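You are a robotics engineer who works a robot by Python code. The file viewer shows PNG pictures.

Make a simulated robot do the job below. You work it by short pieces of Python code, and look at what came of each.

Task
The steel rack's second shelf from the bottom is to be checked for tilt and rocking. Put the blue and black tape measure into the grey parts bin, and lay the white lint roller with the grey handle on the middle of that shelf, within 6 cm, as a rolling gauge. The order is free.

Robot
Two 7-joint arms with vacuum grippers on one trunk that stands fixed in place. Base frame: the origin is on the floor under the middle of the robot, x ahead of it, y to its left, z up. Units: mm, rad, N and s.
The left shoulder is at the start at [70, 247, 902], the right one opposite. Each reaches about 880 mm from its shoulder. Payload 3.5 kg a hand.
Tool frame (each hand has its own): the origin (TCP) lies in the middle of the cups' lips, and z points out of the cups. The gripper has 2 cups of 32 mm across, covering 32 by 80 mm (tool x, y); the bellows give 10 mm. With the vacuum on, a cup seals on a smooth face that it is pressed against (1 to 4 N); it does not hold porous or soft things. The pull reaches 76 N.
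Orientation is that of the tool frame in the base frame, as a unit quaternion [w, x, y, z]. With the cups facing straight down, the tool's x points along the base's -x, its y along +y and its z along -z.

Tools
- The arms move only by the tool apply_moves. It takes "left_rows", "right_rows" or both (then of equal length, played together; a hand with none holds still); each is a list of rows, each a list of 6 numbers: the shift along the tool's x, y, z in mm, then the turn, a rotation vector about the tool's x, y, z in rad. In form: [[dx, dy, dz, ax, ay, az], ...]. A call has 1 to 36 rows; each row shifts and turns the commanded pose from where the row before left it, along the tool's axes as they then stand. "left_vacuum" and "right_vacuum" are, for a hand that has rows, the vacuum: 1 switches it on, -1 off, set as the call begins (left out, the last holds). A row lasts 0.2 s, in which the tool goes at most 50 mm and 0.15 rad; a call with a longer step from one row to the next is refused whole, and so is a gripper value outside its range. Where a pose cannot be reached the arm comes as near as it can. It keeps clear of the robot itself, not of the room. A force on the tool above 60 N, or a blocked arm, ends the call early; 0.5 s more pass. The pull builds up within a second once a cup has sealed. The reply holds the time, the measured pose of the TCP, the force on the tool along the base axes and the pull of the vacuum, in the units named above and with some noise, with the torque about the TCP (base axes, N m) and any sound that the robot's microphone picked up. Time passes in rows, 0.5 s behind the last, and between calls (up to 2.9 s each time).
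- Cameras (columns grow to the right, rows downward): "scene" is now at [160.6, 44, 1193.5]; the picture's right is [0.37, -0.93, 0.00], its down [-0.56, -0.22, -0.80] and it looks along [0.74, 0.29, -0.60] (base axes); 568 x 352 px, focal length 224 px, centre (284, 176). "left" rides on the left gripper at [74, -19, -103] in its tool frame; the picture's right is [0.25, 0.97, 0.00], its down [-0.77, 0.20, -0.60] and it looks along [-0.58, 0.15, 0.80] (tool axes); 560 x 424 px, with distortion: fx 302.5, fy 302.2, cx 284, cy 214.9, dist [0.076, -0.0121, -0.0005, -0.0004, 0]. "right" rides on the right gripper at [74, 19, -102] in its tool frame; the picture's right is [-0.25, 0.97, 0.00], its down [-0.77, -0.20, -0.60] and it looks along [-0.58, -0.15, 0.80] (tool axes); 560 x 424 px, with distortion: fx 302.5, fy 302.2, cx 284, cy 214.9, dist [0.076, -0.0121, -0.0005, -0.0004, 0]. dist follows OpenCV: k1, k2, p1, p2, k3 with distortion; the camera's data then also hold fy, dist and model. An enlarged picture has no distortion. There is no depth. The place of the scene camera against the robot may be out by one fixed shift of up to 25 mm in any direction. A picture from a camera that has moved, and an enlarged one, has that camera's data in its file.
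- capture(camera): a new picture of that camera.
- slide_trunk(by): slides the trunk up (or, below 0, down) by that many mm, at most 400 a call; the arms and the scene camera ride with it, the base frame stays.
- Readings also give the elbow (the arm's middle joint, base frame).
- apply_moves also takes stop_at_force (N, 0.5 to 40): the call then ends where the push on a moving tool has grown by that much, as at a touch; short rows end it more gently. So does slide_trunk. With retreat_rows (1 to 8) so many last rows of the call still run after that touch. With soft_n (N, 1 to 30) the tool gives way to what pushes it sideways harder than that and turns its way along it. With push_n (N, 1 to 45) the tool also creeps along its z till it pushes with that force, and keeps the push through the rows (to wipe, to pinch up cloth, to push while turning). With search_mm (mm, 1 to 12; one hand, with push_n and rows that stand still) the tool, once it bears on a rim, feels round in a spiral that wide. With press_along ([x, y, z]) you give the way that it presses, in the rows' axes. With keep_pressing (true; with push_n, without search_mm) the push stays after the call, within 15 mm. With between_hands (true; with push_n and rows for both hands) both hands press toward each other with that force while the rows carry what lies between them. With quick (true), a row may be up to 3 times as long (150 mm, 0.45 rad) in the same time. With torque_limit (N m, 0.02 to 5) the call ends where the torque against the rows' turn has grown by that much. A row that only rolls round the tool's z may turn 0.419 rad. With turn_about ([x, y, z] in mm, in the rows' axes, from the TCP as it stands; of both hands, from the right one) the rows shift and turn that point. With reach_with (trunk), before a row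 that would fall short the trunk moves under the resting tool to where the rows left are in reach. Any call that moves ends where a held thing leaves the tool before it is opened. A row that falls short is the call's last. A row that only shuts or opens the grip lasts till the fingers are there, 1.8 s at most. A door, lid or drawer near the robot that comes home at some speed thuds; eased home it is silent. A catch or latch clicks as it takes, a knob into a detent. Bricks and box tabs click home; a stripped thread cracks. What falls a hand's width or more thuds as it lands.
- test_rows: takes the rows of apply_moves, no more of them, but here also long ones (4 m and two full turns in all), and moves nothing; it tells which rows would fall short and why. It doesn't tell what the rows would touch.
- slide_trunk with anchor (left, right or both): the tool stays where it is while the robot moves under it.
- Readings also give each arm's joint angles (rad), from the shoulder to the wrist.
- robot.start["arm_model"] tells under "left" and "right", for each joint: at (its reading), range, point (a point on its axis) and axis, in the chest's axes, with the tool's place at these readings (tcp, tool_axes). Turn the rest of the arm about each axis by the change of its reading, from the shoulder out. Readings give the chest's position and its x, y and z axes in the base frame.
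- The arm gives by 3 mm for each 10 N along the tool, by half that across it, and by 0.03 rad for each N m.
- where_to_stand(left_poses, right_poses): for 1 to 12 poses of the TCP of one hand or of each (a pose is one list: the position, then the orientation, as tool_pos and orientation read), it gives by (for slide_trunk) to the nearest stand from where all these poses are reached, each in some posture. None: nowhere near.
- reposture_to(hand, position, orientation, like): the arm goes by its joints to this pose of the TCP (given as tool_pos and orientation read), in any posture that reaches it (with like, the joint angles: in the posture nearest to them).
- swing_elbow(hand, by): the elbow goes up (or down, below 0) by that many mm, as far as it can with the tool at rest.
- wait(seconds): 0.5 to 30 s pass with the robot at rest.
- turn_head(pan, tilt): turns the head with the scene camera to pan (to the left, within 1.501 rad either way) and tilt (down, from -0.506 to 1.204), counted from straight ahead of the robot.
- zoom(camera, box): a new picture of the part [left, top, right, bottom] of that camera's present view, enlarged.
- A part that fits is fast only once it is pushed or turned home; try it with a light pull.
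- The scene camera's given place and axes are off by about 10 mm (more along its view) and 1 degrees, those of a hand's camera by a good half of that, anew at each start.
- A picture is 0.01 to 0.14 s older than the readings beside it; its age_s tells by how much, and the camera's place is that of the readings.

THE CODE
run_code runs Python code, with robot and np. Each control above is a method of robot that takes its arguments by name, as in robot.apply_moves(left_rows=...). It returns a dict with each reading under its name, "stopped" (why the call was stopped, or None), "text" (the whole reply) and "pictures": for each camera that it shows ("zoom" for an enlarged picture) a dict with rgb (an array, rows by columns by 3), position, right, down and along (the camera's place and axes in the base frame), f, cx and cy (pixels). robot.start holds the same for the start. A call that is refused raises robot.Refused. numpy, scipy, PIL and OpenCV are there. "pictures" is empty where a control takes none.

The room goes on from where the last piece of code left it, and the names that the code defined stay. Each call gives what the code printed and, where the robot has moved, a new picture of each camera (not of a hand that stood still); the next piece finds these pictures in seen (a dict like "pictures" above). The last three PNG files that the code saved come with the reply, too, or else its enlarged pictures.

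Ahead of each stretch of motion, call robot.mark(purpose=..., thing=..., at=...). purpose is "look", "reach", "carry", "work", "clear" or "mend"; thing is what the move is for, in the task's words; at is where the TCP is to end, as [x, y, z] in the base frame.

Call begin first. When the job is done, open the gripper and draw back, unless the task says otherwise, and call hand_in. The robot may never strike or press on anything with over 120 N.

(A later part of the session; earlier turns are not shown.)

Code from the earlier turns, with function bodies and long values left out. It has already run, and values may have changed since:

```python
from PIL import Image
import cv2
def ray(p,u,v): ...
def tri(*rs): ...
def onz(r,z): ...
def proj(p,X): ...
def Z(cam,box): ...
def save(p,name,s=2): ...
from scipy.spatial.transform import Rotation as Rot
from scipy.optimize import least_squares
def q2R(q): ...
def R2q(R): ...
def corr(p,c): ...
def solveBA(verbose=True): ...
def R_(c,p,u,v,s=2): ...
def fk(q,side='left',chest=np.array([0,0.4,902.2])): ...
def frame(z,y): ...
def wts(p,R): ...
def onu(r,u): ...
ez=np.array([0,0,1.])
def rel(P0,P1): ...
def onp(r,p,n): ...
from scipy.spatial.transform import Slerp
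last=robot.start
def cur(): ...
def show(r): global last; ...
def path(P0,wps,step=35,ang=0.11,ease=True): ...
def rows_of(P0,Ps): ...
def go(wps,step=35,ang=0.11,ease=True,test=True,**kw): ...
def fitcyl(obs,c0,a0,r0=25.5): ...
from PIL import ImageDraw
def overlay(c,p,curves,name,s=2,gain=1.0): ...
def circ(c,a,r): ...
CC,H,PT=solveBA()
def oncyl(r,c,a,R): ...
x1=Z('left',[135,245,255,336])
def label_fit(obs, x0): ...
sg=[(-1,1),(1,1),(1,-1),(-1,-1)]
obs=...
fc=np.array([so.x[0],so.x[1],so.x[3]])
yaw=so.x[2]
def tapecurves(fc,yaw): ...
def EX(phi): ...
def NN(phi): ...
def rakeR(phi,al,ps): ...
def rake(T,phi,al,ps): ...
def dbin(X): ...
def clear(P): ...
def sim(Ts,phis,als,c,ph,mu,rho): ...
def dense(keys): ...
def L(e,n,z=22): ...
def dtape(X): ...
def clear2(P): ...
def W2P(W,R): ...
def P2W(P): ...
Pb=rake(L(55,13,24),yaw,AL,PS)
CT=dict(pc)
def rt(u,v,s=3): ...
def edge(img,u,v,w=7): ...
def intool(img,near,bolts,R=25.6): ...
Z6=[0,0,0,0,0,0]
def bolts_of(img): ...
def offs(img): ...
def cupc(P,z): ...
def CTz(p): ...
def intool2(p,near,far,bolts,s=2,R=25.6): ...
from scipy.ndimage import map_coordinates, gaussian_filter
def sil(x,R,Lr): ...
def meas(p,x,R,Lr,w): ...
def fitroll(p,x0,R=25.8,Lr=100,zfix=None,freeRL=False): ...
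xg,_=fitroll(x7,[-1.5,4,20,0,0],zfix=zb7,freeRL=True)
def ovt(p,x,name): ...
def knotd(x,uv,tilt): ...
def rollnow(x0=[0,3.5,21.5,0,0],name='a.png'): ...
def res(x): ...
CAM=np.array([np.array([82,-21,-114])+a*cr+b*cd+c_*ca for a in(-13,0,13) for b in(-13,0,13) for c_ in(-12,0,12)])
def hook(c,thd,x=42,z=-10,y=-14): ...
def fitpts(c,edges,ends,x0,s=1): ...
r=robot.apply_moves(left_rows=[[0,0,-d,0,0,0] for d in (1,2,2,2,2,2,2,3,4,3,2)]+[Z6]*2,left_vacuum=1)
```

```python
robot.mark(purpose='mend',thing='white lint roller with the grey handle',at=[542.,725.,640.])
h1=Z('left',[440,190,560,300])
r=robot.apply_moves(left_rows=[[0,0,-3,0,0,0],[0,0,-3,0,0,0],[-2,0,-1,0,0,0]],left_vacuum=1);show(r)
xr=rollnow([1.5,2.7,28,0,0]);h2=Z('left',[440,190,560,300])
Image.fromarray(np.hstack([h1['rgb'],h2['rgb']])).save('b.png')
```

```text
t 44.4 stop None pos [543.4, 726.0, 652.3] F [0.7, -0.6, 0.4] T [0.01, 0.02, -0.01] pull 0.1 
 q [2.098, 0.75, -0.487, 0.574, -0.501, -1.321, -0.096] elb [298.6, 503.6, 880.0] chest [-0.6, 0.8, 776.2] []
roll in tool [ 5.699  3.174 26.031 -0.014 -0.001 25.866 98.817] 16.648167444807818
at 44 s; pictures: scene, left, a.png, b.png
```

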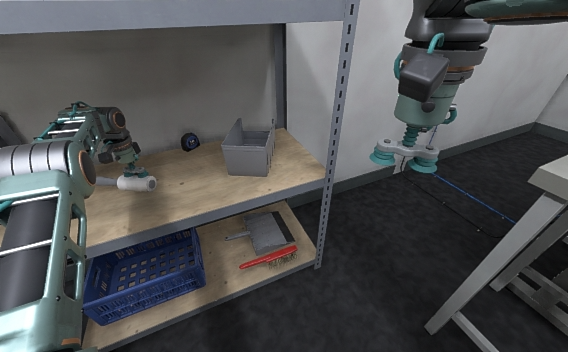

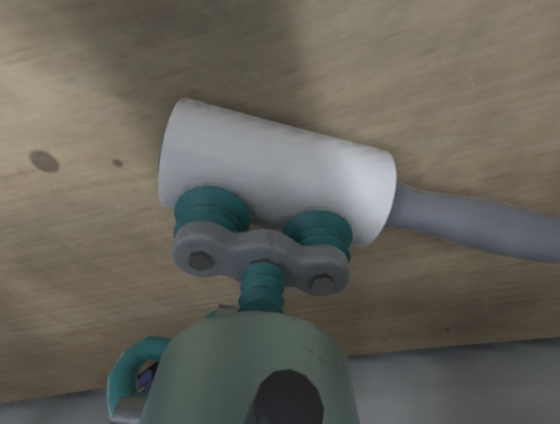

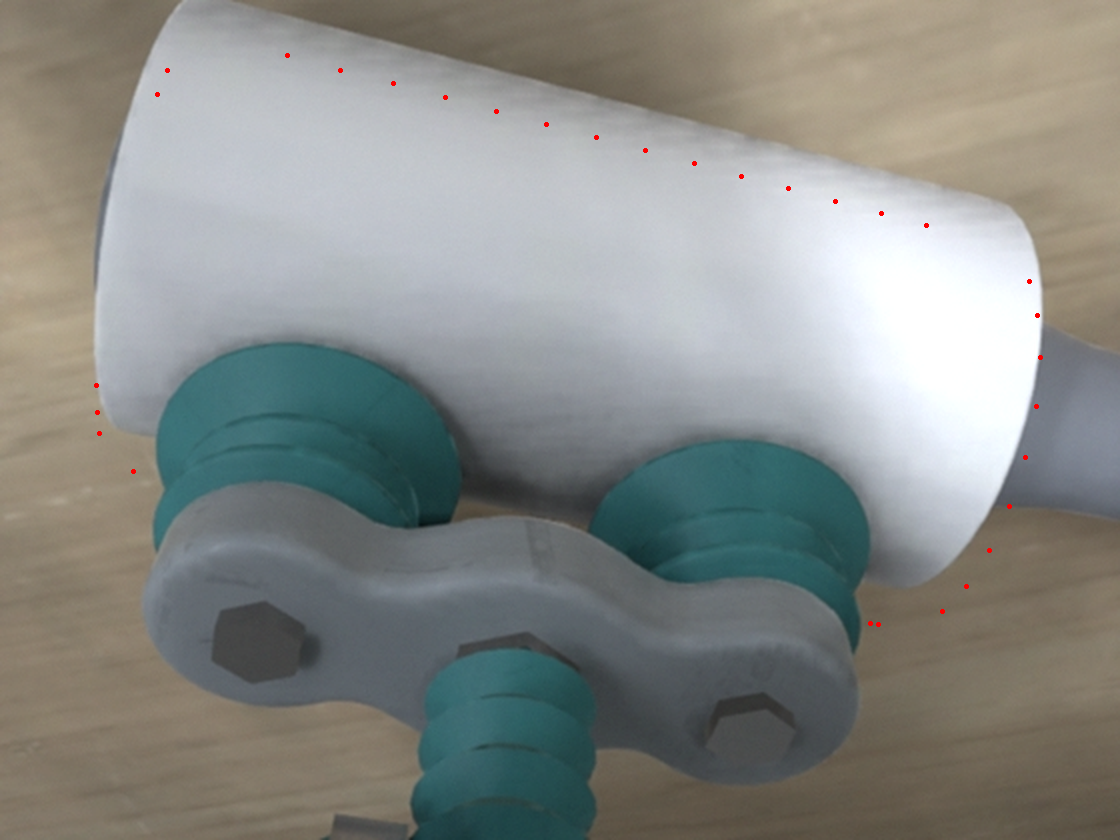

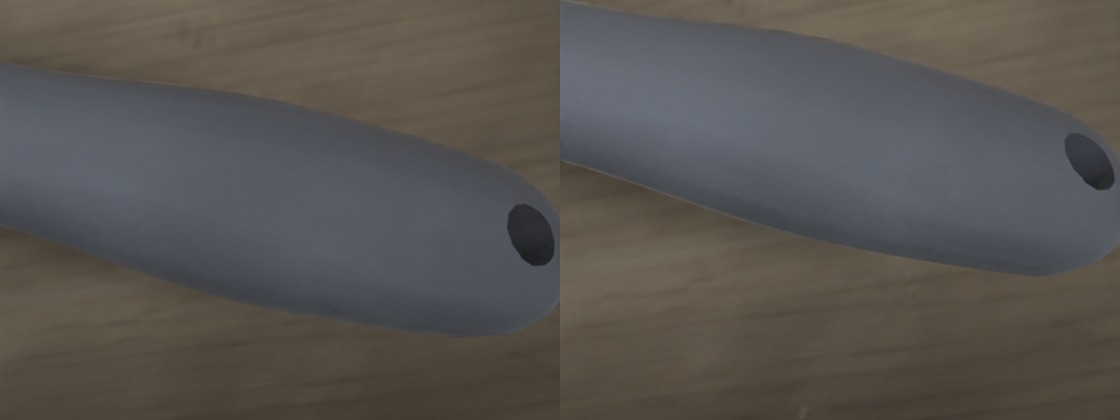

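```python
def rollnow(x0=[0,3.5,21.5,0,0],name='a.png'):
    p=Z('left',[130,80,430,305]);best=None
    for dx in (-3,-1.5,0,1.5,3):
        for dz in (-1.5,1.5):
            x,c=fitroll(p,np.array(x0[:5])+[dx,0,dz,0,0],xg[5],xg[6])
            if best is None or c<best[1]: best=(x,c)
    print('roll in tool',*best);ovt(p,best[0],name);return best[0]
xr=rollnow([10.5,2.7,27,0,0])
P=cur();rcm=P[0]+P[1]@xr[:3];ra=P[1]@np.array([xr[3],1,0]);ra[2]=0;ra/=np.linalg.norm(ra);rp=np.cross(ra,ez);print(rcm,ra)
rot=np.degrees((xr[0]-5.3)/25.9);print('rocked',rot)
TH=2+(9.3+rot)/2
r=go([hook(rcm,7,5,32,2.7),hook(rcm,TH,0.3,30,2.7)],step=8,ang=0.07,ease=False)
xr=rollnow([0.3,2.7,30,0,0])
```

```text
roll in tool [ 9.732  2.067 28.573 -0.005  0.001 25.864 98.818] 0.9648136407269496
[534.313 725.54  623.446] [-0.271  0.963  0.   ]
rocked 9.803740942660166
t 45.4 stop None pos [529.9, 722.1, 653.2] F [-0.2, -0.8, 0.5] T [0.02, 0.04, 0.01] pull 0.0 
 q [2.283, 0.644, -0.764, 0.946, -0.634, -0.925, -0.084] elb [294.1, 477.6, 939.0] chest [-0.6, 0.7, 776.2] []
roll in tool [-0.698  2.978 30.856  0.001  0.    25.863 98.818] 2.9333982198306723
at 45 s; pictures: scene, left, a.png
```

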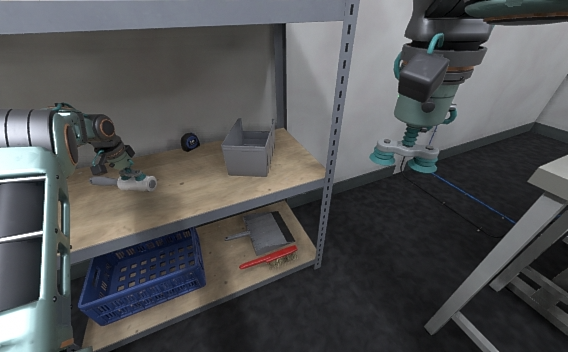

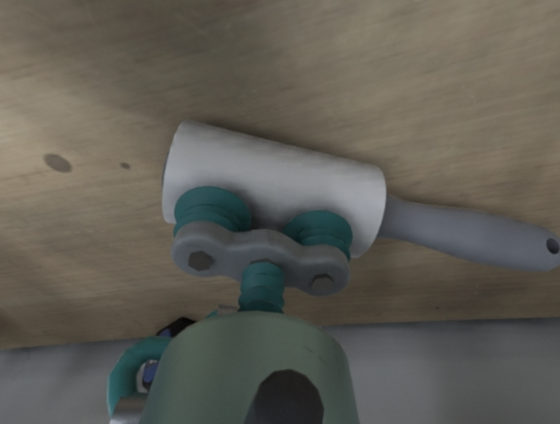

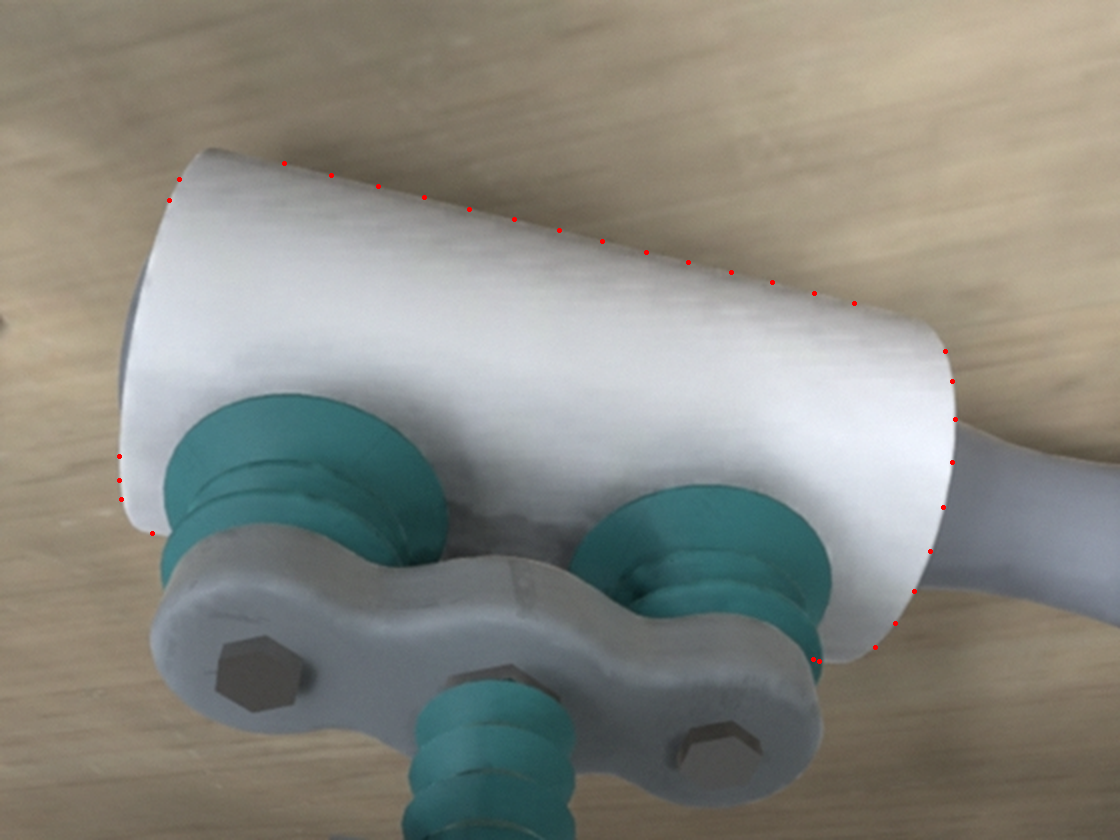

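```python
r=robot.apply_moves(left_rows=[[-1.0,0,3,0,0,0]]+[[0,0,3,0,0,0]]*3+[[0,0,2.5,0,0,0]]*2+[Z6]*2,left_vacuum=1);show(r)
xr=rollnow([0.3,2.7,16.5,0,0])
```

```text
t 47.0 stop None pos [533.1, 724.0, 640.3] F [-1.6, 0.2, 5.7] T [-0.02, 0.01, 0.02] pull 0.1 
 q [2.246, 0.656, -0.738, 0.927, -0.623, -0.913, -0.086] elb [294.8, 480.8, 925.4] chest [-1.0, 0.4, 776.3] []
roll in tool [-0.886  2.635 16.625  0.002  0.    25.861 98.819] 2.579429534279151
at 47 s; pictures: scene, left, a.png
```

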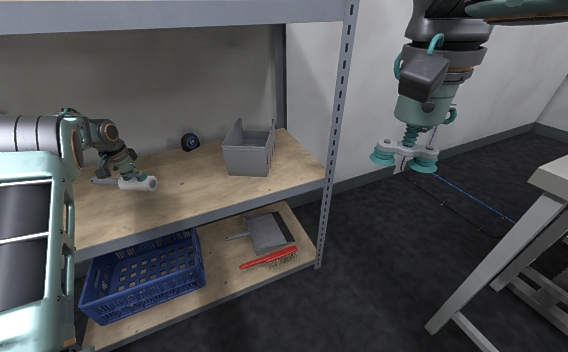

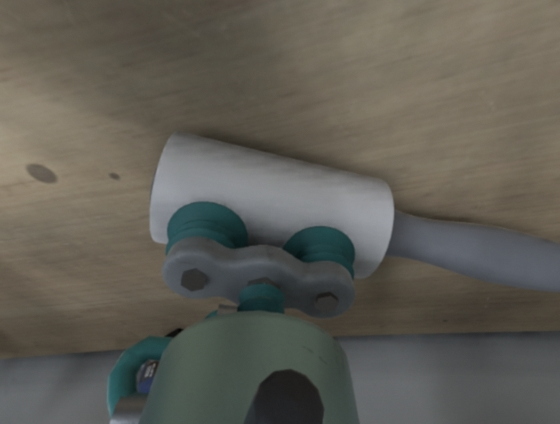

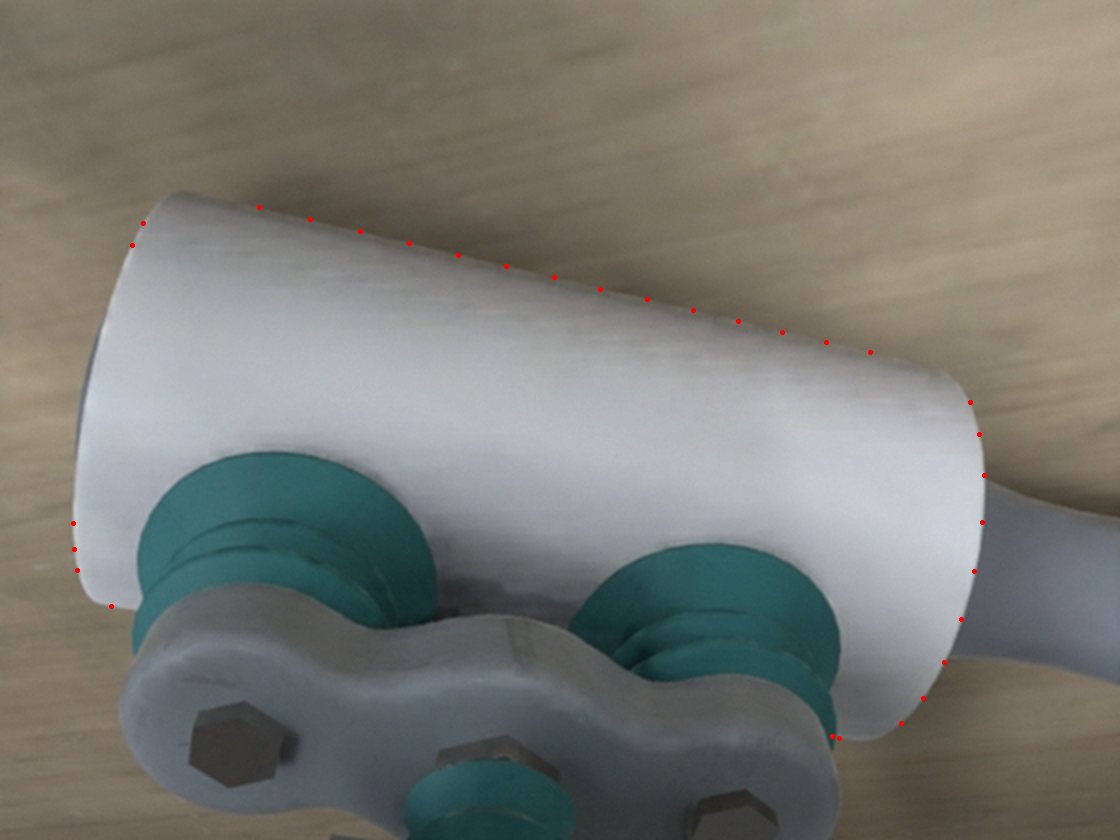

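```python
r=robot.apply_moves(left_rows=[[0,0,1.2,0,0,0]]*2+[Z6]*2,left_vacuum=1);show(r)
xr=rollnow([-0.9,2.7,16,0,0])
if r['left_pull']<5:
    r=robot.apply_moves(left_rows=[[-0.6,0,0,0,0,0]]*3+[Z6]*2,left_vacuum=1);show(r)
    xr=rollnow([0,2.7,16,0,0])
```

```text
t 47.9 stop None pos [533.0, 723.9, 640.0] F [-1.1, -0.3, 8.0] T [-0.01, 0.0, -0.03] pull 0.1 
 q [2.244, 0.656, -0.74, 0.929, -0.623, -0.911, -0.086] elb [296.6, 482.6, 924.3] chest [-1.2, 0.1, 776.3] []
roll in tool [-1.143  2.627 16.404  0.003  0.    25.864 98.818] 0.9117307010802903
t 49.0 stop None pos [536.0, 723.1, 639.7] F [-1.3, 0.4, 8.2] T [-0.01, 0.01, 0.02] pull 0.1 
 q [2.238, 0.661, -0.728, 0.913, -0.62, -0.92, -0.084] elb [295.3, 482.2, 924.1] chest [-1.1, 0.1, 776.3] []
roll in tool [ 0.231  2.633 16.348  0.003  0.    25.863 98.818] 1.1132882653019138
at 49 s; pictures: scene, a.png
```

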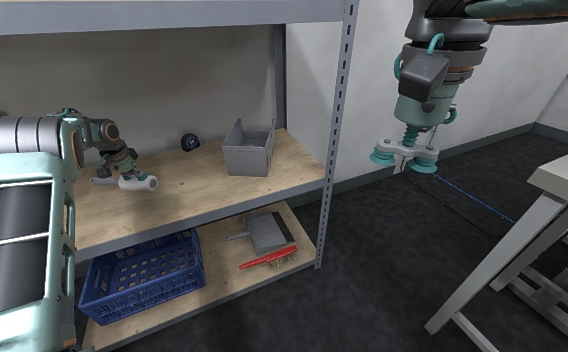

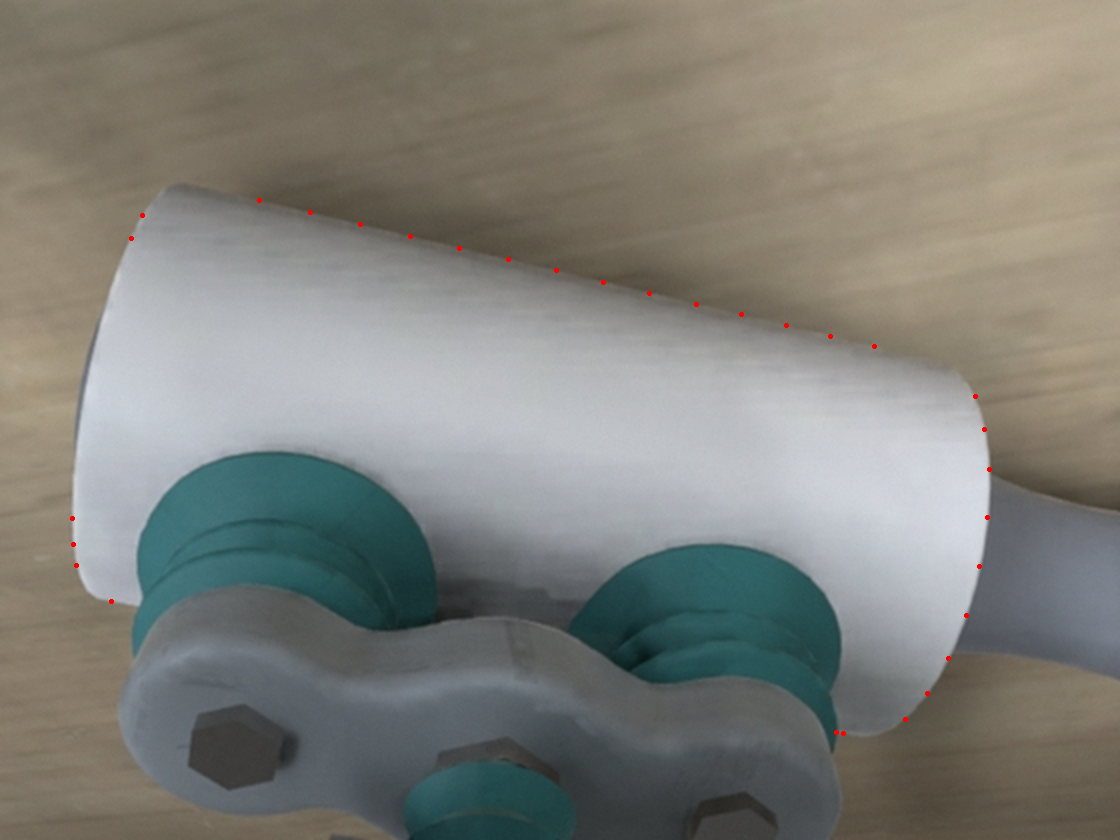

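```python
from scipy.optimize import minimize
def wd(v):
    q=[1.6,0.6,0,v[0],v[1],0,0];p,R,pts,_=fk(q);return -np.linalg.norm(pts[5]-pts[1])
so=minimize(wd,[0.2,0],bounds=[(0.035,2.5),(-1.4,1.4)]);print('max wrist',so.x,-so.fun,[round(-wd([e,0]),1) for e in (0.035,0.1,0.15,0.2,0.25,0.3)])
p,R,pts,_=fk(last['left_joint angles'],chest=np.array(last['chest position']));print(p-cur()[0],pts[1])
roller=dict(c=cur()[0]+cur()[1]@xr[:3],a=ra.copy());print(roller)
RIM=np.array([0,40.,0]);ZS=696.
def finger(X,zs=ZS,pitch=None,roll=90,daz=0):
    S=np.array([70,246.9,zs]);d=np.array(X)-S;az=np.arctan2(d[1],d[0])+np.radians(daz);el=np.arcsin(d[2]/np.linalg.norm(d))
    el=el+np.arctan2(40,190) if pitch is None else np.radians(pitch)
    R=frame(EX(az)*np.cos(el)+ez*np.sin(el),-ez);return (np.array(X)-R@RIM,R)
Xc=L(-11.5,9,66.5);S_=np.array([70,246.9,ZS]);radv=(Xc-S_);print(Xc,np.linalg.norm(radv));radv[2]=0;radv/=np.linalg.norm(radv)
Ppre=finger(Xc-14*radv+20*ez);Pup=(Ppre[0]+80*ez,Ppre[1])
P0=cur();W0,W1=P2W(P0),P2W(Pup);sl=Slerp([0,1],Rot.from_matrix([P0[1],Pup[1]]))
wps=[(P0[0]-30*P0[1][:,2],P0[1])]
for t in (0.25,0.5,0.75): wps.append(W2P(W0+(W1-W0)*t+np.array([-6,-2,50])*(1-t**2),sl(t).as_matrix()))
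wps.append(Pup)
def droll(X):
    X=np.atleast_2d(X)-roller['c'];y=np.clip(X@roller['a'],-53,172);return np.linalg.norm(X-np.outer(y,roller['a']),axis=1)-np.where(y<60,26,14)
CUP=np.array([[16*np.cos(t),y+16*np.sin(t),z] for y in(-24,24) for t in np.arange(0,6.28,.39) for z in (0,-24)])
def clear3(P):
    c=clear(P);cam=P[0]+CAM@P[1].T;cup=P[0]+CUP@P[1].T
    return dict(reach=round(c['reach']),cam_shelf=round(c['cam_shelf']),cam_bin=round(c['cam_bin']),cam_rol=round(droll(cam).min()),cup_rol=round(droll(cup).min()),cup_tape=round(dtape(cup).min()),cam_tape=round(dtape(cam).min()),cup_shelf=round(cup[:,2].min()-H))
Ps=path(P0,wps,38,0.13)
for P in Ps[::2]+Ps[-1:]: print(P[0].round(),clear3(P))
print(len(Ps),robot.test_rows(left_rows=rows_of(P0,Ps))['text'],clear3(Ppre))
```

```text
max wrist [0.18 0.  ] 693.8087145443791 [np.float64(692.0), np.float64(693.3), np.float64(693.7), np.float64(693.8), np.float64(693.4), np.float64(692.6)]
[-0.643  0.036 -0.357] [ 68.792 246.7   776.403]
{'c': array([538.245, 726.434, 623.635]), 'a': array([-0.271,  0.963,  0.   ])}
[807.122 741.513 664.83 ] 888.235873525528
[531. 722. 660.] {'reach': 634, 'cam_shelf': 139, 'cam_bin': 304, 'cam_rol': 131, 'cup_rol': 11, 'cup_tape': 233, 'cam_tape': 343, 'cup_shelf': 59}
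[555. 710. 687.] {'reach': 630, 'cam_shelf': 152, 'cam_bin': 285, 'cam_rol': 136, 'cup_rol': 29, 'cup_tape': 212, 'cam_tape': 337, 'cup_shelf': 80}
[616. 690. 699.] {'reach': 639, 'cam_shelf': 147, 'cam_bin': 224, 'cam_rol': 110, 'cup_rol': 50, 'cup_tape': 162, 'cam_tape': 297, 'cup_shelf': 85}
[663. 684. 713.] {'reach': 645, 'cam_shelf': 146, 'cam_bin': 179, 'cam_rol': 106, 'cup_rol': 88, 'cup_tape': 131, 'cam_tape': 268, 'cup_shelf': 94}
[704. 681. 730.] {'reach': 650, 'cam_shelf': 147, 'cam_bin': 142, 'cam_rol': 121, 'cup_rol': 121, 'cup_tape': 104, 'cam_tape': 240, 'cup_shelf': 104}
[736. 681. 747.] {'reach': 651, 'cam_shelf': 152, 'cam_bin': 116, 'cam_rol': 144, 'cup_rol': 152, 'cup_tape': 87, 'cam_tape': 219, 'cup_shelf': 117}
[763. 688. 766.] {'reach': 658, 'cam_shelf': 161, 'cam_bin': 97, 'cam_rol': 167, 'cup_rol': 184, 'cup_tape': 78, 'cam_tape': 203, 'cup_shelf': 132}
[779. 699. 782.] {'reach': 663, 'cam_shelf': 172, 'cam_bin': 90, 'cam_rol': 188, 'cup_rol': 208, 'cup_tape': 81, 'cam_tape': 193, 'cup_shelf': 146}
[786. 711. 794.] {'reach': 667, 'cam_shelf': 180, 'cam_bin': 90, 'cam_rol': 205, 'cup_rol': 223, 'cup_tape': 87, 'cam_tape': 187, 'cup_shelf': 155}
[789. 725. 802.] {'reach': 677, 'cam_shelf': 186, 'cam_bin': 98, 'cam_rol': 223, 'cup_rol': 235, 'cup_tape': 92, 'cam_tape': 180, 'cup_shelf': 161}
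[789. 729. 804.] {'reach': 680, 'cam_shelf': 188, 'cam_bin': 100, 'cam_rol': 227, 'cup_rol': 238, 'cup_tape': 93, 'cam_tape': 178, 'cup_shelf': 162}
20 every row is in reach {'reach': 686, 'cam_shelf': 108, 'cam_bin': 69, 'cam_rol': 184, 'cup_rol': 205, 'cup_tape': 16, 'cam_tape': 140, 'cup_shelf': 82}
at 49 s; pictures: scene
```

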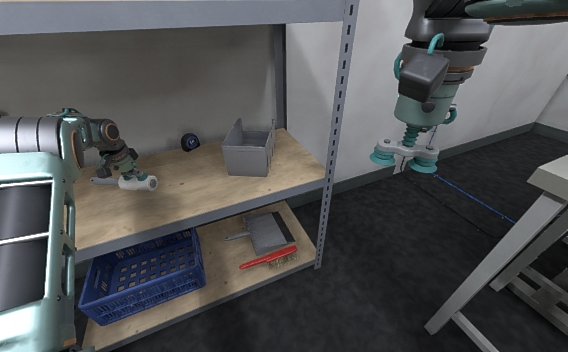

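```python
robot.mark(purpose='reach',thing='blue and black tape measure',at=[float(x) for x in finger(Xc)[0]])
wps2=[(P0[0]-12*P0[1][:,2],P0[1])]+wps
Ps=[(P0[0]-d*P0[1][:,2],P0[1]) for d in (4,10)];Ps+=path(Ps[-1],wps,38,0.13)
r=robot.apply_moves(left_rows=rows_of(P0,Ps),left_vacuum=-1);show(r)
if not r['stopped']: show(robot.slide_trunk(by=-80))
print(cur()[0]+cur()[1]@RIM-Xc)
```

```text
t 53.7 stop None pos [788.5, 731.0, 798.4] F [0.2, 0.3, -0.6] T [0.01, 0.04, 0.0] pull 0.0 
 q [1.841, 0.74, 0.415, 0.569, -0.152, 0.475, 0.927] elb [340.3, 476.0, 820.7] chest [-0.6, 0.9, 776.2] []
t 55.2 stop None pos [789.5, 730.2, 720.1] F [-0.4, -0.5, 0.0] T [0.01, 0.01, -0.02] pull 0.1 
 q [1.85, 0.731, 0.374, 0.571, -0.143, 0.48, 0.969] elb [339.0, 478.7, 740.8] chest [-0.6, 0.4, 697.1] []
[-11.025  -6.912  16.064]
at 55 s; pictures: scene, right, left
```

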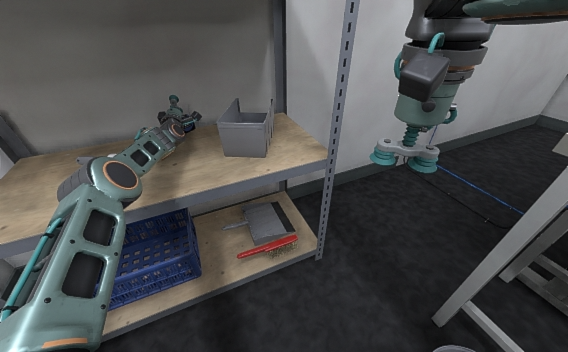

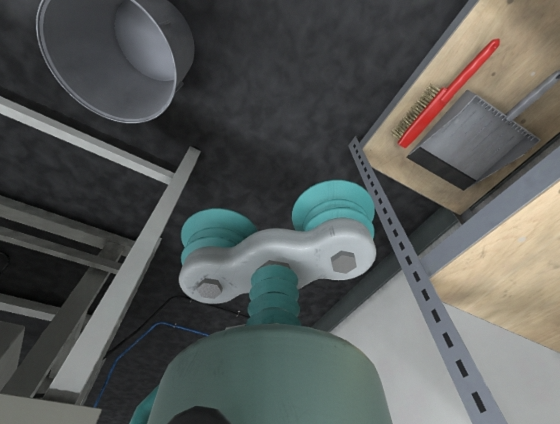

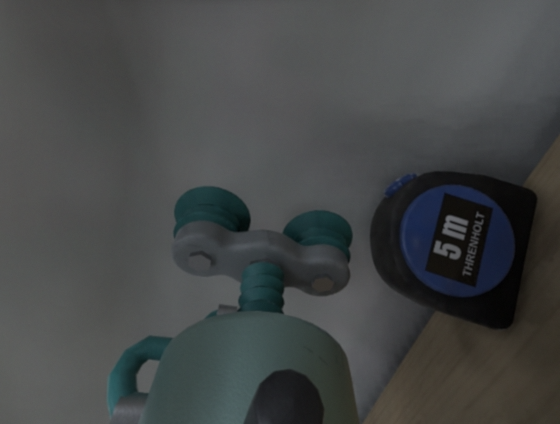

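```python
t1=Z('left',[290,150,560,354]);P7=cur()
def tcam(p,P):
    c=CTz(p) if 'dist' not in p else dict(CT);q=dict(c);q['position']=P[0]+P[1]@c['position']
    for k in ('right','down','along'): q[k]=P[1]@c[k]
    return q
def ovw(p,P,curves,name,s=2,gain=2.2):
    im=Image.fromarray(np.clip(p['rgb']*float(gain),0,255).astype(np.uint8));im=im.resize((im.width*s,im.height*s),Image.LANCZOS);d=ImageDraw.Draw(im);pc=tcam(p,P)
    for cv in curves:
        pts=[tuple(s*proj(pc,X)) for X in cv]
        if len(pts)==1: u,v=pts[0];d.ellipse([u-3,v-3,u+3,v+3],outline=(255,0,0))
        else: d.line(pts,fill=(255,0,0),width=1)
    im.save(name)
ovw(t1,P7,tapecurves(fc,yaw)[:1]+[[P7[0]+P7[1]@RIM],[Xc]],'a.png')
t2=Z('scene',[40,80,240,204]);save(t2,'b.png')
```

```text
at 55 s; pictures: a.png, b.png
```

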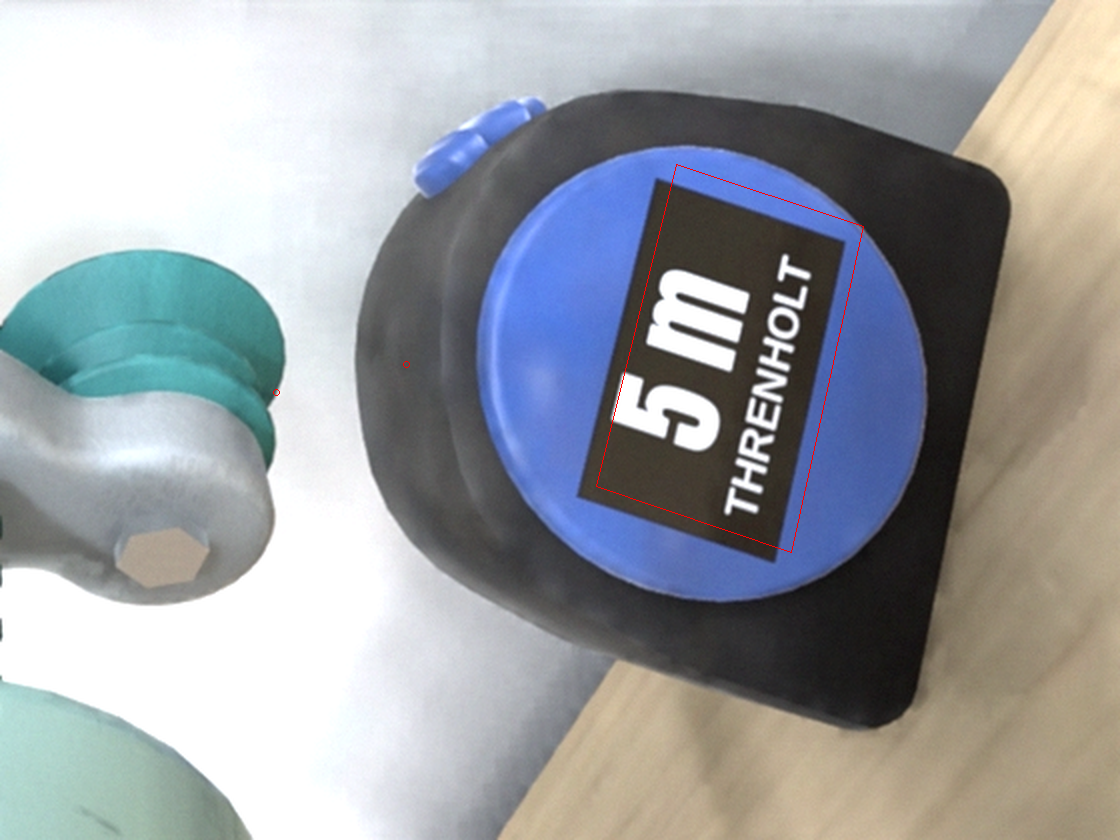

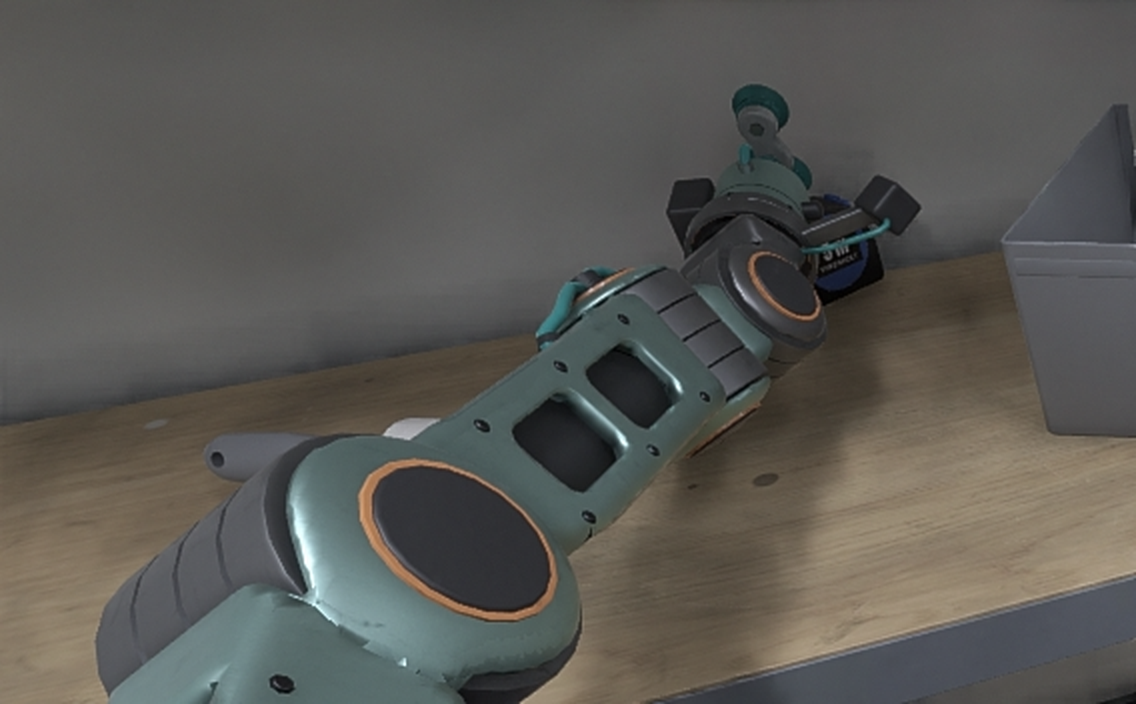

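```python
c7=tcam(t1,P7);lab7=[(578,496),(656,179),(845,241),(776,563)]
o7=[(ray(c7,u/2,v/2),s) for (u,v),s in zip(lab7,sg)]
ox1=[(R_('left',x1,324,430),(-1,1)),(R_('left',x1,189,478),(1,1)),(R_('left',x1,256,267),(1,-1))]
so=label_fit(obs+o7*4+ox1*2,[815,731,-0.18,634,39,23]);print(so.x,so.cost)
LW,LH=so.x[4:6]
def label_pose(p,P,pts,x0):
    c=tcam(p,P)
    def res(x):
        e=EX(x[2]);cc=np.array([x[0],x[1],x[3]]);r=[]
        for (u,v),(sx,sz) in zip(pts,sg): r+=list(2*proj(c,cc+sx*LW/2*e+sz*LH/2*ez)-[u,v])
        return r
    s=least_squares(res,x0);return np.array([s.x[0],s.x[1],s.x[3]]),s.x[2],s.cost
f7,y7,cst=label_pose(t1,P7,lab7,so.x[:4]);print(f7,y7,cst,np.hypot(f7[0]-69.5,f7[1]-246.8))
for uv,dn in [((1010,215),4),((917,690),4),((960,160),6),((850,725),6),((620,660),7),((800,105),6),((640,90),6),((442,300),4.5),((450,420),4.5),((500,540),4.5),((356,360),32),((375,480),32),((370,270),32),((430,560),32)]:
    X=onp(ray(c7,uv[0]/2,uv[1]/2),f7+dn*NN(y7),NN(y7))-f7;print(uv,round(X@EX(y7),1),round(X[2],1),round(np.hypot(X@EX(y7),X[2]),1))
p,R,pts,ax=fk(last['left_joint angles'],chest=np.array(last['chest position']));print(p-P7[0],Rot.from_matrix(R.T@P7[1]).as_rotvec(),pts)
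```

```text
[814.976 730.283  -0.191 633.318  38.752  23.018] 15.75040798523884
[814.747 730.9   633.78 ] -0.17771684335166485 2.5828425358245575 888.676070283993
(1010, 215) 31.0 -33.2 45.5
(917, 690) -27.4 -32.9 42.8
(960, 160) 36.8 -27.4 45.9
(850, 725) -33.4 -27.7 43.4
(620, 660) -34.7 -0.9 34.8
(800, 105) 37.1 -6.5 37.6
(640, 90) 32.2 13.2 34.8
(442, 300) -1.6 30.5 30.6
(450, 420) -14.9 26.0 30.0
(500, 540) -26.3 16.9 31.3
(356, 360) -6.3 30.5 31.1
(375, 480) -21.3 23.5 31.7
(370, 270) 6.6 32.0 32.7
(430, 560) -29.2 13.5 32.2
[-1.384 -0.163  2.033] [ 0.    -0.002  0.   ] [[ 69.3   174.5   697.2  ]
 [ 69.288 247.    697.207]
 [146.039 318.552 719.248]
 [340.202 476.975 744.924]
 [561.589 601.556 699.762]
 [633.789 625.791 684.503]
 [678.467 655.965 695.386]]
at 55 s; pictures: none, as the robot has not moved
```

```python
fc=f7.copy();yaw=-0.183;ex,nn=EX(yaw),NN(yaw);b0=np.array([fc[0],fc[1],H]);tape=dict(c=b0+1.5*ex+19.5*nn,yaw=yaw)
Xc=L(-11.5,10,65.5);Pt=finger(Xc+9*ez,697.2);print(clear3(Pt),np.linalg.norm(P2W(Pt)-[69.3,247,697.2]))
r=go([Pt],step=5,ang=0.05)
def rimrel(f,y):
    P=cur();X=P[0]+P[1]@RIM-f;return np.round([X@EX(y),X@NN(y),X[2]],1)
print(rimrel(fc,yaw))
def find_label(p):
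    im=p['rgb'].astype(float);blue=((im[:,:,2]>1.5*im[:,:,0]+4)&(im[:,:,2]>1.25*im[:,:,1])).astype(np.uint8)
    blue=cv2.morphologyEx(blue,cv2.MORPH_CLOSE,np.ones((3,3)))
    cs,hi=cv2.findContours(blue,cv2.RETR_CCOMP,cv2.CHAIN_APPROX_NONE)
    holes=[c for c,h in zip(cs,hi[0]) if h[3]>=0];c=max(holes,key=cv2.contourArea)
    q=cv2.approxPolyDP(c,0.04*cv2.arcLength(c,True),True)[:,0].astype(float)+.5
    g=gaussian_filter(im[:,:,2],0.7);lines=[]
    for a,b in zip(q,np.roll(q,-1,0)):
        t=(b-a)/np.linalg.norm(b-a);n=np.array([-t[1],t[0]]);s=np.arange(-3,3.01,.1);E=[]
        for f in np.linspace(.12,.88,15):
            m=a+(b-a)*f;pr=map_coordinates(g,[m[1]+s*n[1]-.5,m[0]+s*n[0]-.5],order=3);E.append(m+n*s[np.abs(np.gradient(pr)).argmax()])
        vx,vy,x0,y0=cv2.fitLine(np.array(E,np.float32),cv2.DIST_L1,0,.01,.01)[:,0];lines.append(np.array([vy,-vx,vx*y0-vy*x0],float))
    out=[np.cross(lines[i-1],lines[i]) for i in range(4)];return [2*o[:2]/o[2] for o in out]
def tapenow(box=[280,110,560,380],x0=None):
    p=Z('left',box);P=cur();q=find_label(p);best=None
    for qq in (q,q[::-1]):
        for k in range(4):
            s=label_pose(p,P,qq[k:]+qq[:k],x0 if x0 is not None else [fc[0],fc[1],yaw,633])
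            if best is None or s[2]<best[2]: best=s
    print('tape',best[0],round(np.degrees(best[1]),1),'cost',round(best[2],1),'dist',round(np.hypot(best[0][0]-69.5,best[0][1]-247),1),'rim',rimrel(*best[:2]))
    ovw(p,P,tapecurves(*best[:2])[:1]+[[P[0]+P[1]@RIM]],'a.png');return best[:2]
f8,y8=tapenow()
```

```text
{'reach': 694, 'cam_shelf': 98, 'cam_bin': 75, 'cam_rol': 187, 'cup_rol': 213, 'cup_tape': 2, 'cam_tape': 125, 'cup_shelf': 70} 693.5692301161791
t 56.5 stop None pos [798.2, 738.2, 712.7] F [-0.5, 0.6, 0.3] T [-0.02, 0.0, -0.01] pull 0.1 
 q [1.7, 0.674, 0.415, 0.312, -0.119, 0.34, 1.045] elb [355.9, 460.7, 704.7] chest [-0.4, 0.5, 697.1] []
[-12.5   9.2  39.6]
tape [813.478 730.977 635.089] -10.7 cost 1.4 dist 887.5 rim [-11.3   9.3  38.3]
at 57 s; pictures: scene, left, a.png
```

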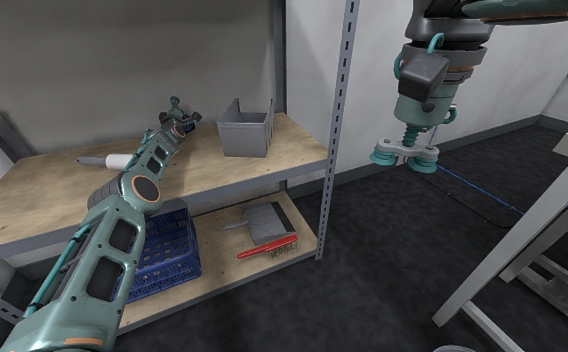

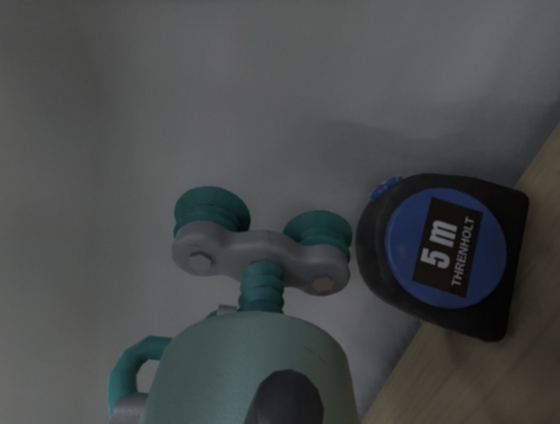

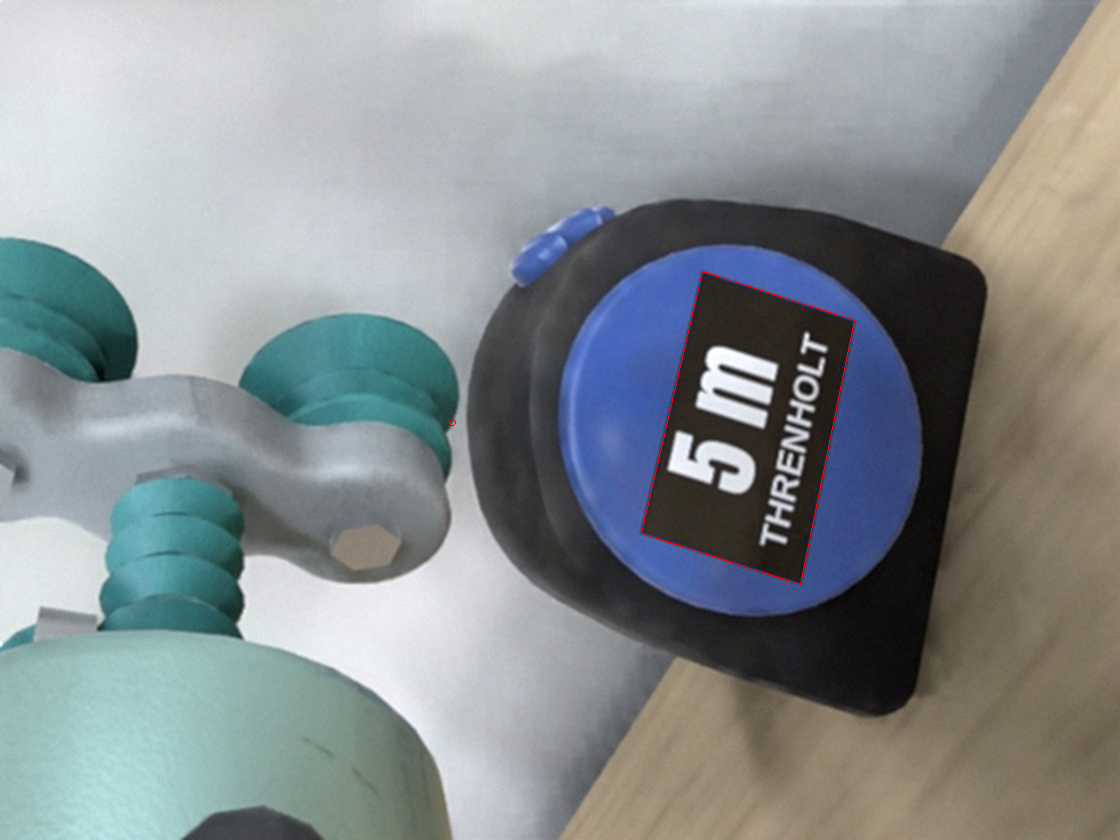

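```python
P0=cur();Ps=[(P0[0]+e*radv-d*ez,P0[1]) for e,d in [(0.8,2),(1.4,4),(1.5,5.5)]+[(1.5,5.5+0.8*i) for i in range(1,9)]]
rows=rows_of(P0,Ps);print(robot.test_rows(left_rows=rows)['text'])
r=robot.apply_moves(left_rows=rows,stop_at_force=3);show(r)
f8,y8=tapenow()
```

```text
every row is in reach
t 59.1 stop None pos [799.0, 738.4, 699.4] F [-0.6, -0.4, 1.5] T [-0.01, 0.02, -0.01] pull 0.1 
 q [1.635, 0.635, 0.293, 0.216, -0.087, 0.323, 1.216] elb [365.8, 452.7, 684.8] chest [-0.6, 0.3, 696.7] []
tape [815.993 731.809 633.695] -10.7 cost 2.0 dist 890.1 rim [-12.9   8.5  26.4]
at 59 s; pictures: scene, left, a.png
```

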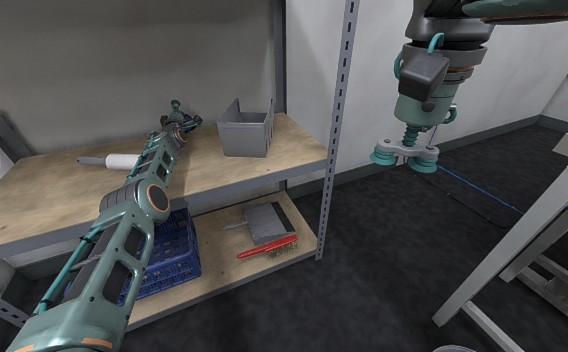

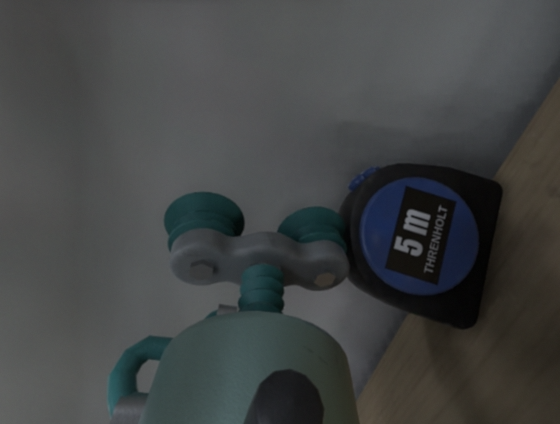

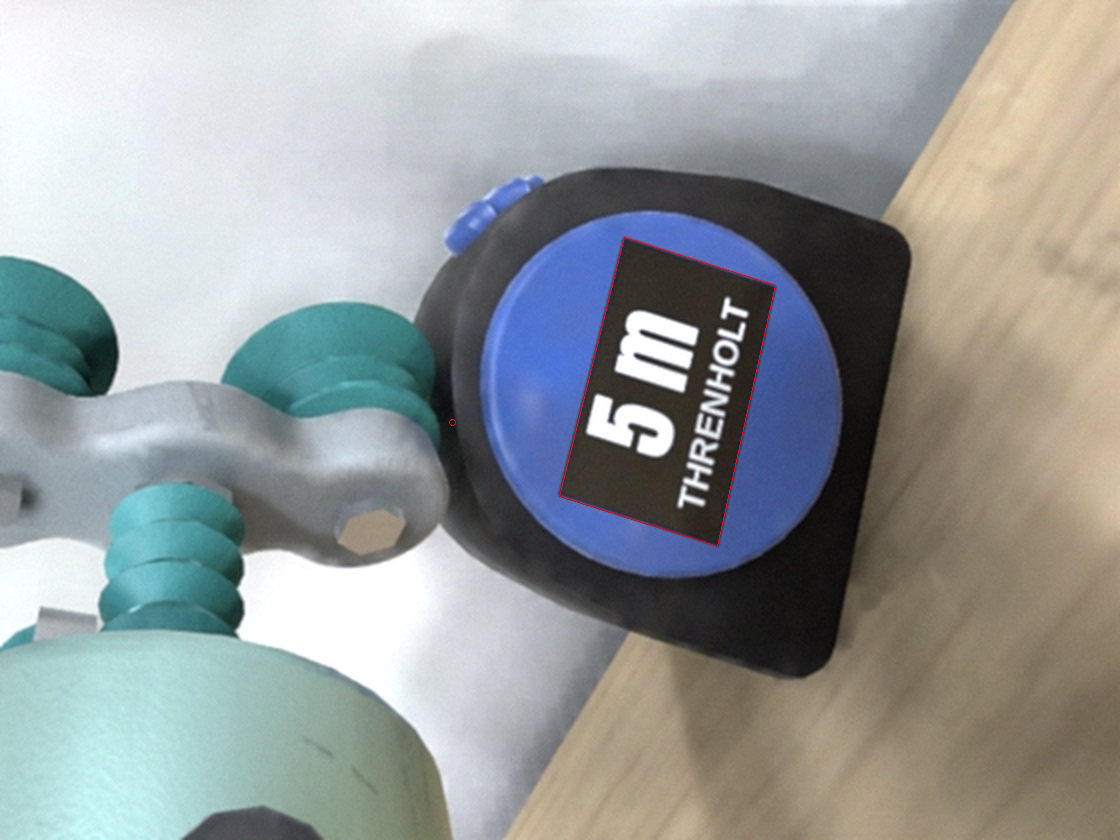

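```python
robot.mark(purpose='work',thing='blue and black tape measure',at=[float(x) for x in cur()[0]-110*ex])
P0=cur();Ps=[(P0[0]-t*(5*radv+5*ez+9*ex),P0[1]) for t in np.linspace(0,1,7)[1:]]
r=robot.apply_moves(left_rows=rows_of(P0,Ps)+[Z6]*2,stop_at_force=8);show(r)
f8,y8=tapenow()
```

```text
t 60.8 stop None pos [786.8, 737.3, 694.7] F [0.1, -0.4, 0.2] T [-0.02, -0.01, -0.02] pull 0.0 
 q [1.805, 0.7, 0.25, 0.525, -0.126, 0.478, 1.126] elb [347.6, 473.0, 731.9] chest [-0.5, 0.4, 696.8] []
tape [815.941 731.398 633.338] -10.6 cost 1.3 dist 889.8 rim [-24.7   5.6  22. ]
at 61 s; pictures: scene, left, a.png
```

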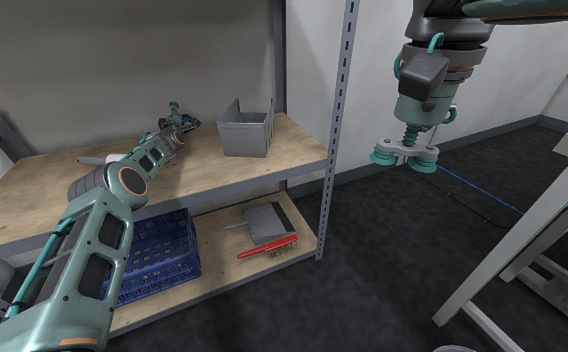

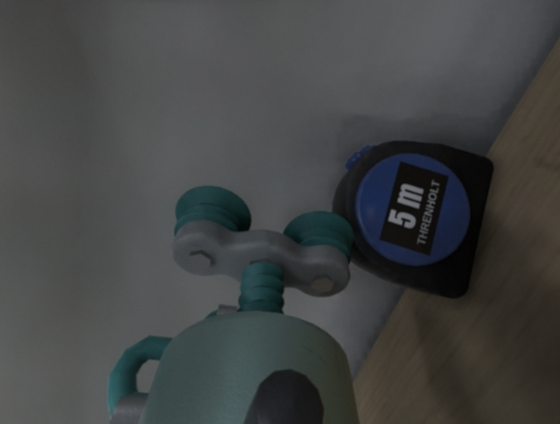

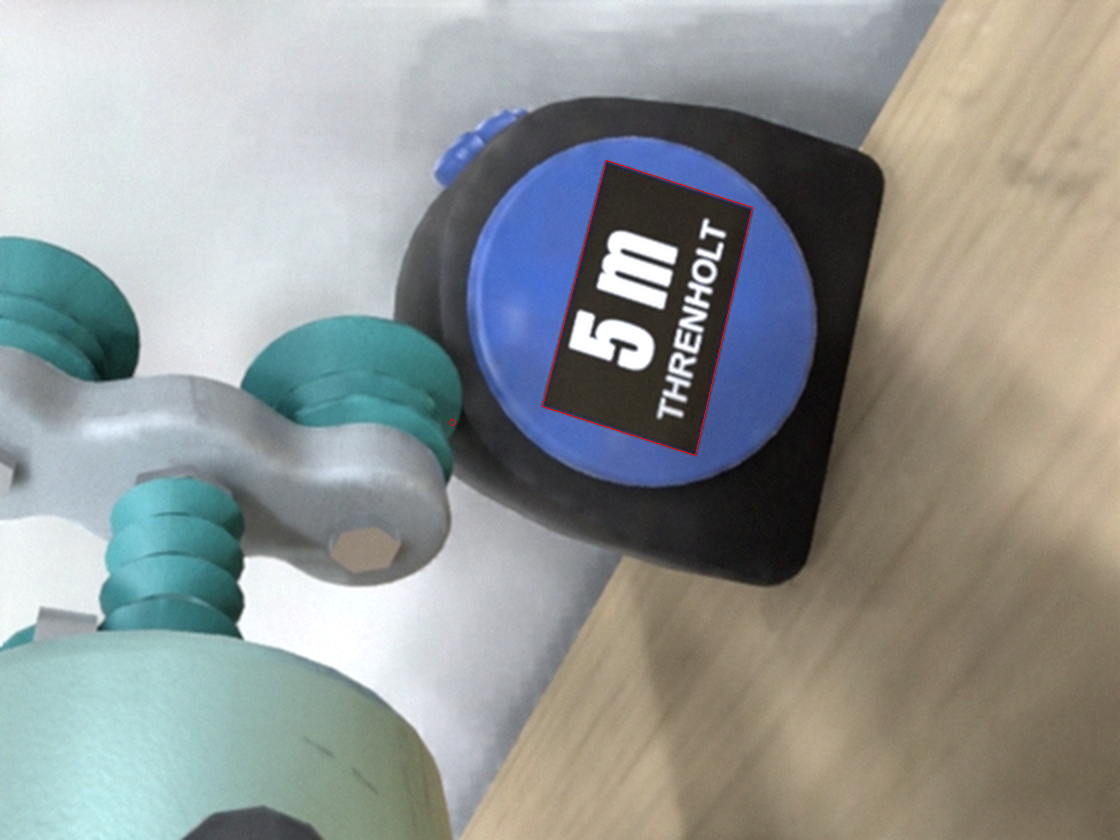

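```python
fc,yaw=f8.copy(),y8;ex,nn=EX(yaw),NN(yaw)
def T_(e,n,z): return fc+e*ex+n*nn+z*ez
X0=T_(-11.8,8.3,30.4);PIT=7
print([round(np.linalg.norm(P2W(finger(X,697,PIT))-[69.3,247,697]),1) for X in (X0,)])
P0=cur()
Ps=path(P0,[finger(T_(-22,5,31),697,9),finger(T_(-14,7.5,36),697,PIT),finger(X0+3*ez,697,PIT)],4,0.05,ease=False)
Ps+=[finger(X0+d*ez,697,PIT) for d in (1.5,0)]
a0=np.radians(31+PIT);Pk=Ps[-1]
def arc(phi): 
    a=a0+np.radians(phi);return (Pk[0]-0.85*46.6*(np.sin(a)-np.sin(a0))*radv-46.6*(np.cos(a0)-np.cos(a))*ez,Pk[1])
Ps+=[arc(p) for p in (3,6,9,12,14,16)]
rows=rows_of(P0,Ps)+[Z6]*2;print(len(rows),robot.test_rows(left_rows=rows)['text'])
robot.mark(purpose='mend',thing='blue and black tape measure',at=[float(x) for x in Ps[-1][0]])
r=robot.apply_moves(left_rows=rows,stop_at_force=5);show(r)
f9,y9=tapenow()
```

```text
[np.float64(694.0)]
17 every row is in reach
t 64.4 stop None pos [795.1, 736.7, 696.9] F [-0.4, 0.0, 3.6] T [0.0, -0.01, 0.03] pull 0.0 
 q [1.798, 0.665, 0.215, 0.469, -0.065, 0.384, 1.199] elb [356.8, 463.9, 729.6] chest [-0.8, 0.2, 696.9] []
tape [816.215 733.641 633.948] -10.8 cost 1.2 dist 891.3 rim [-17.9   2.6  23.2]
at 64 s; pictures: scene, left, a.png
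```

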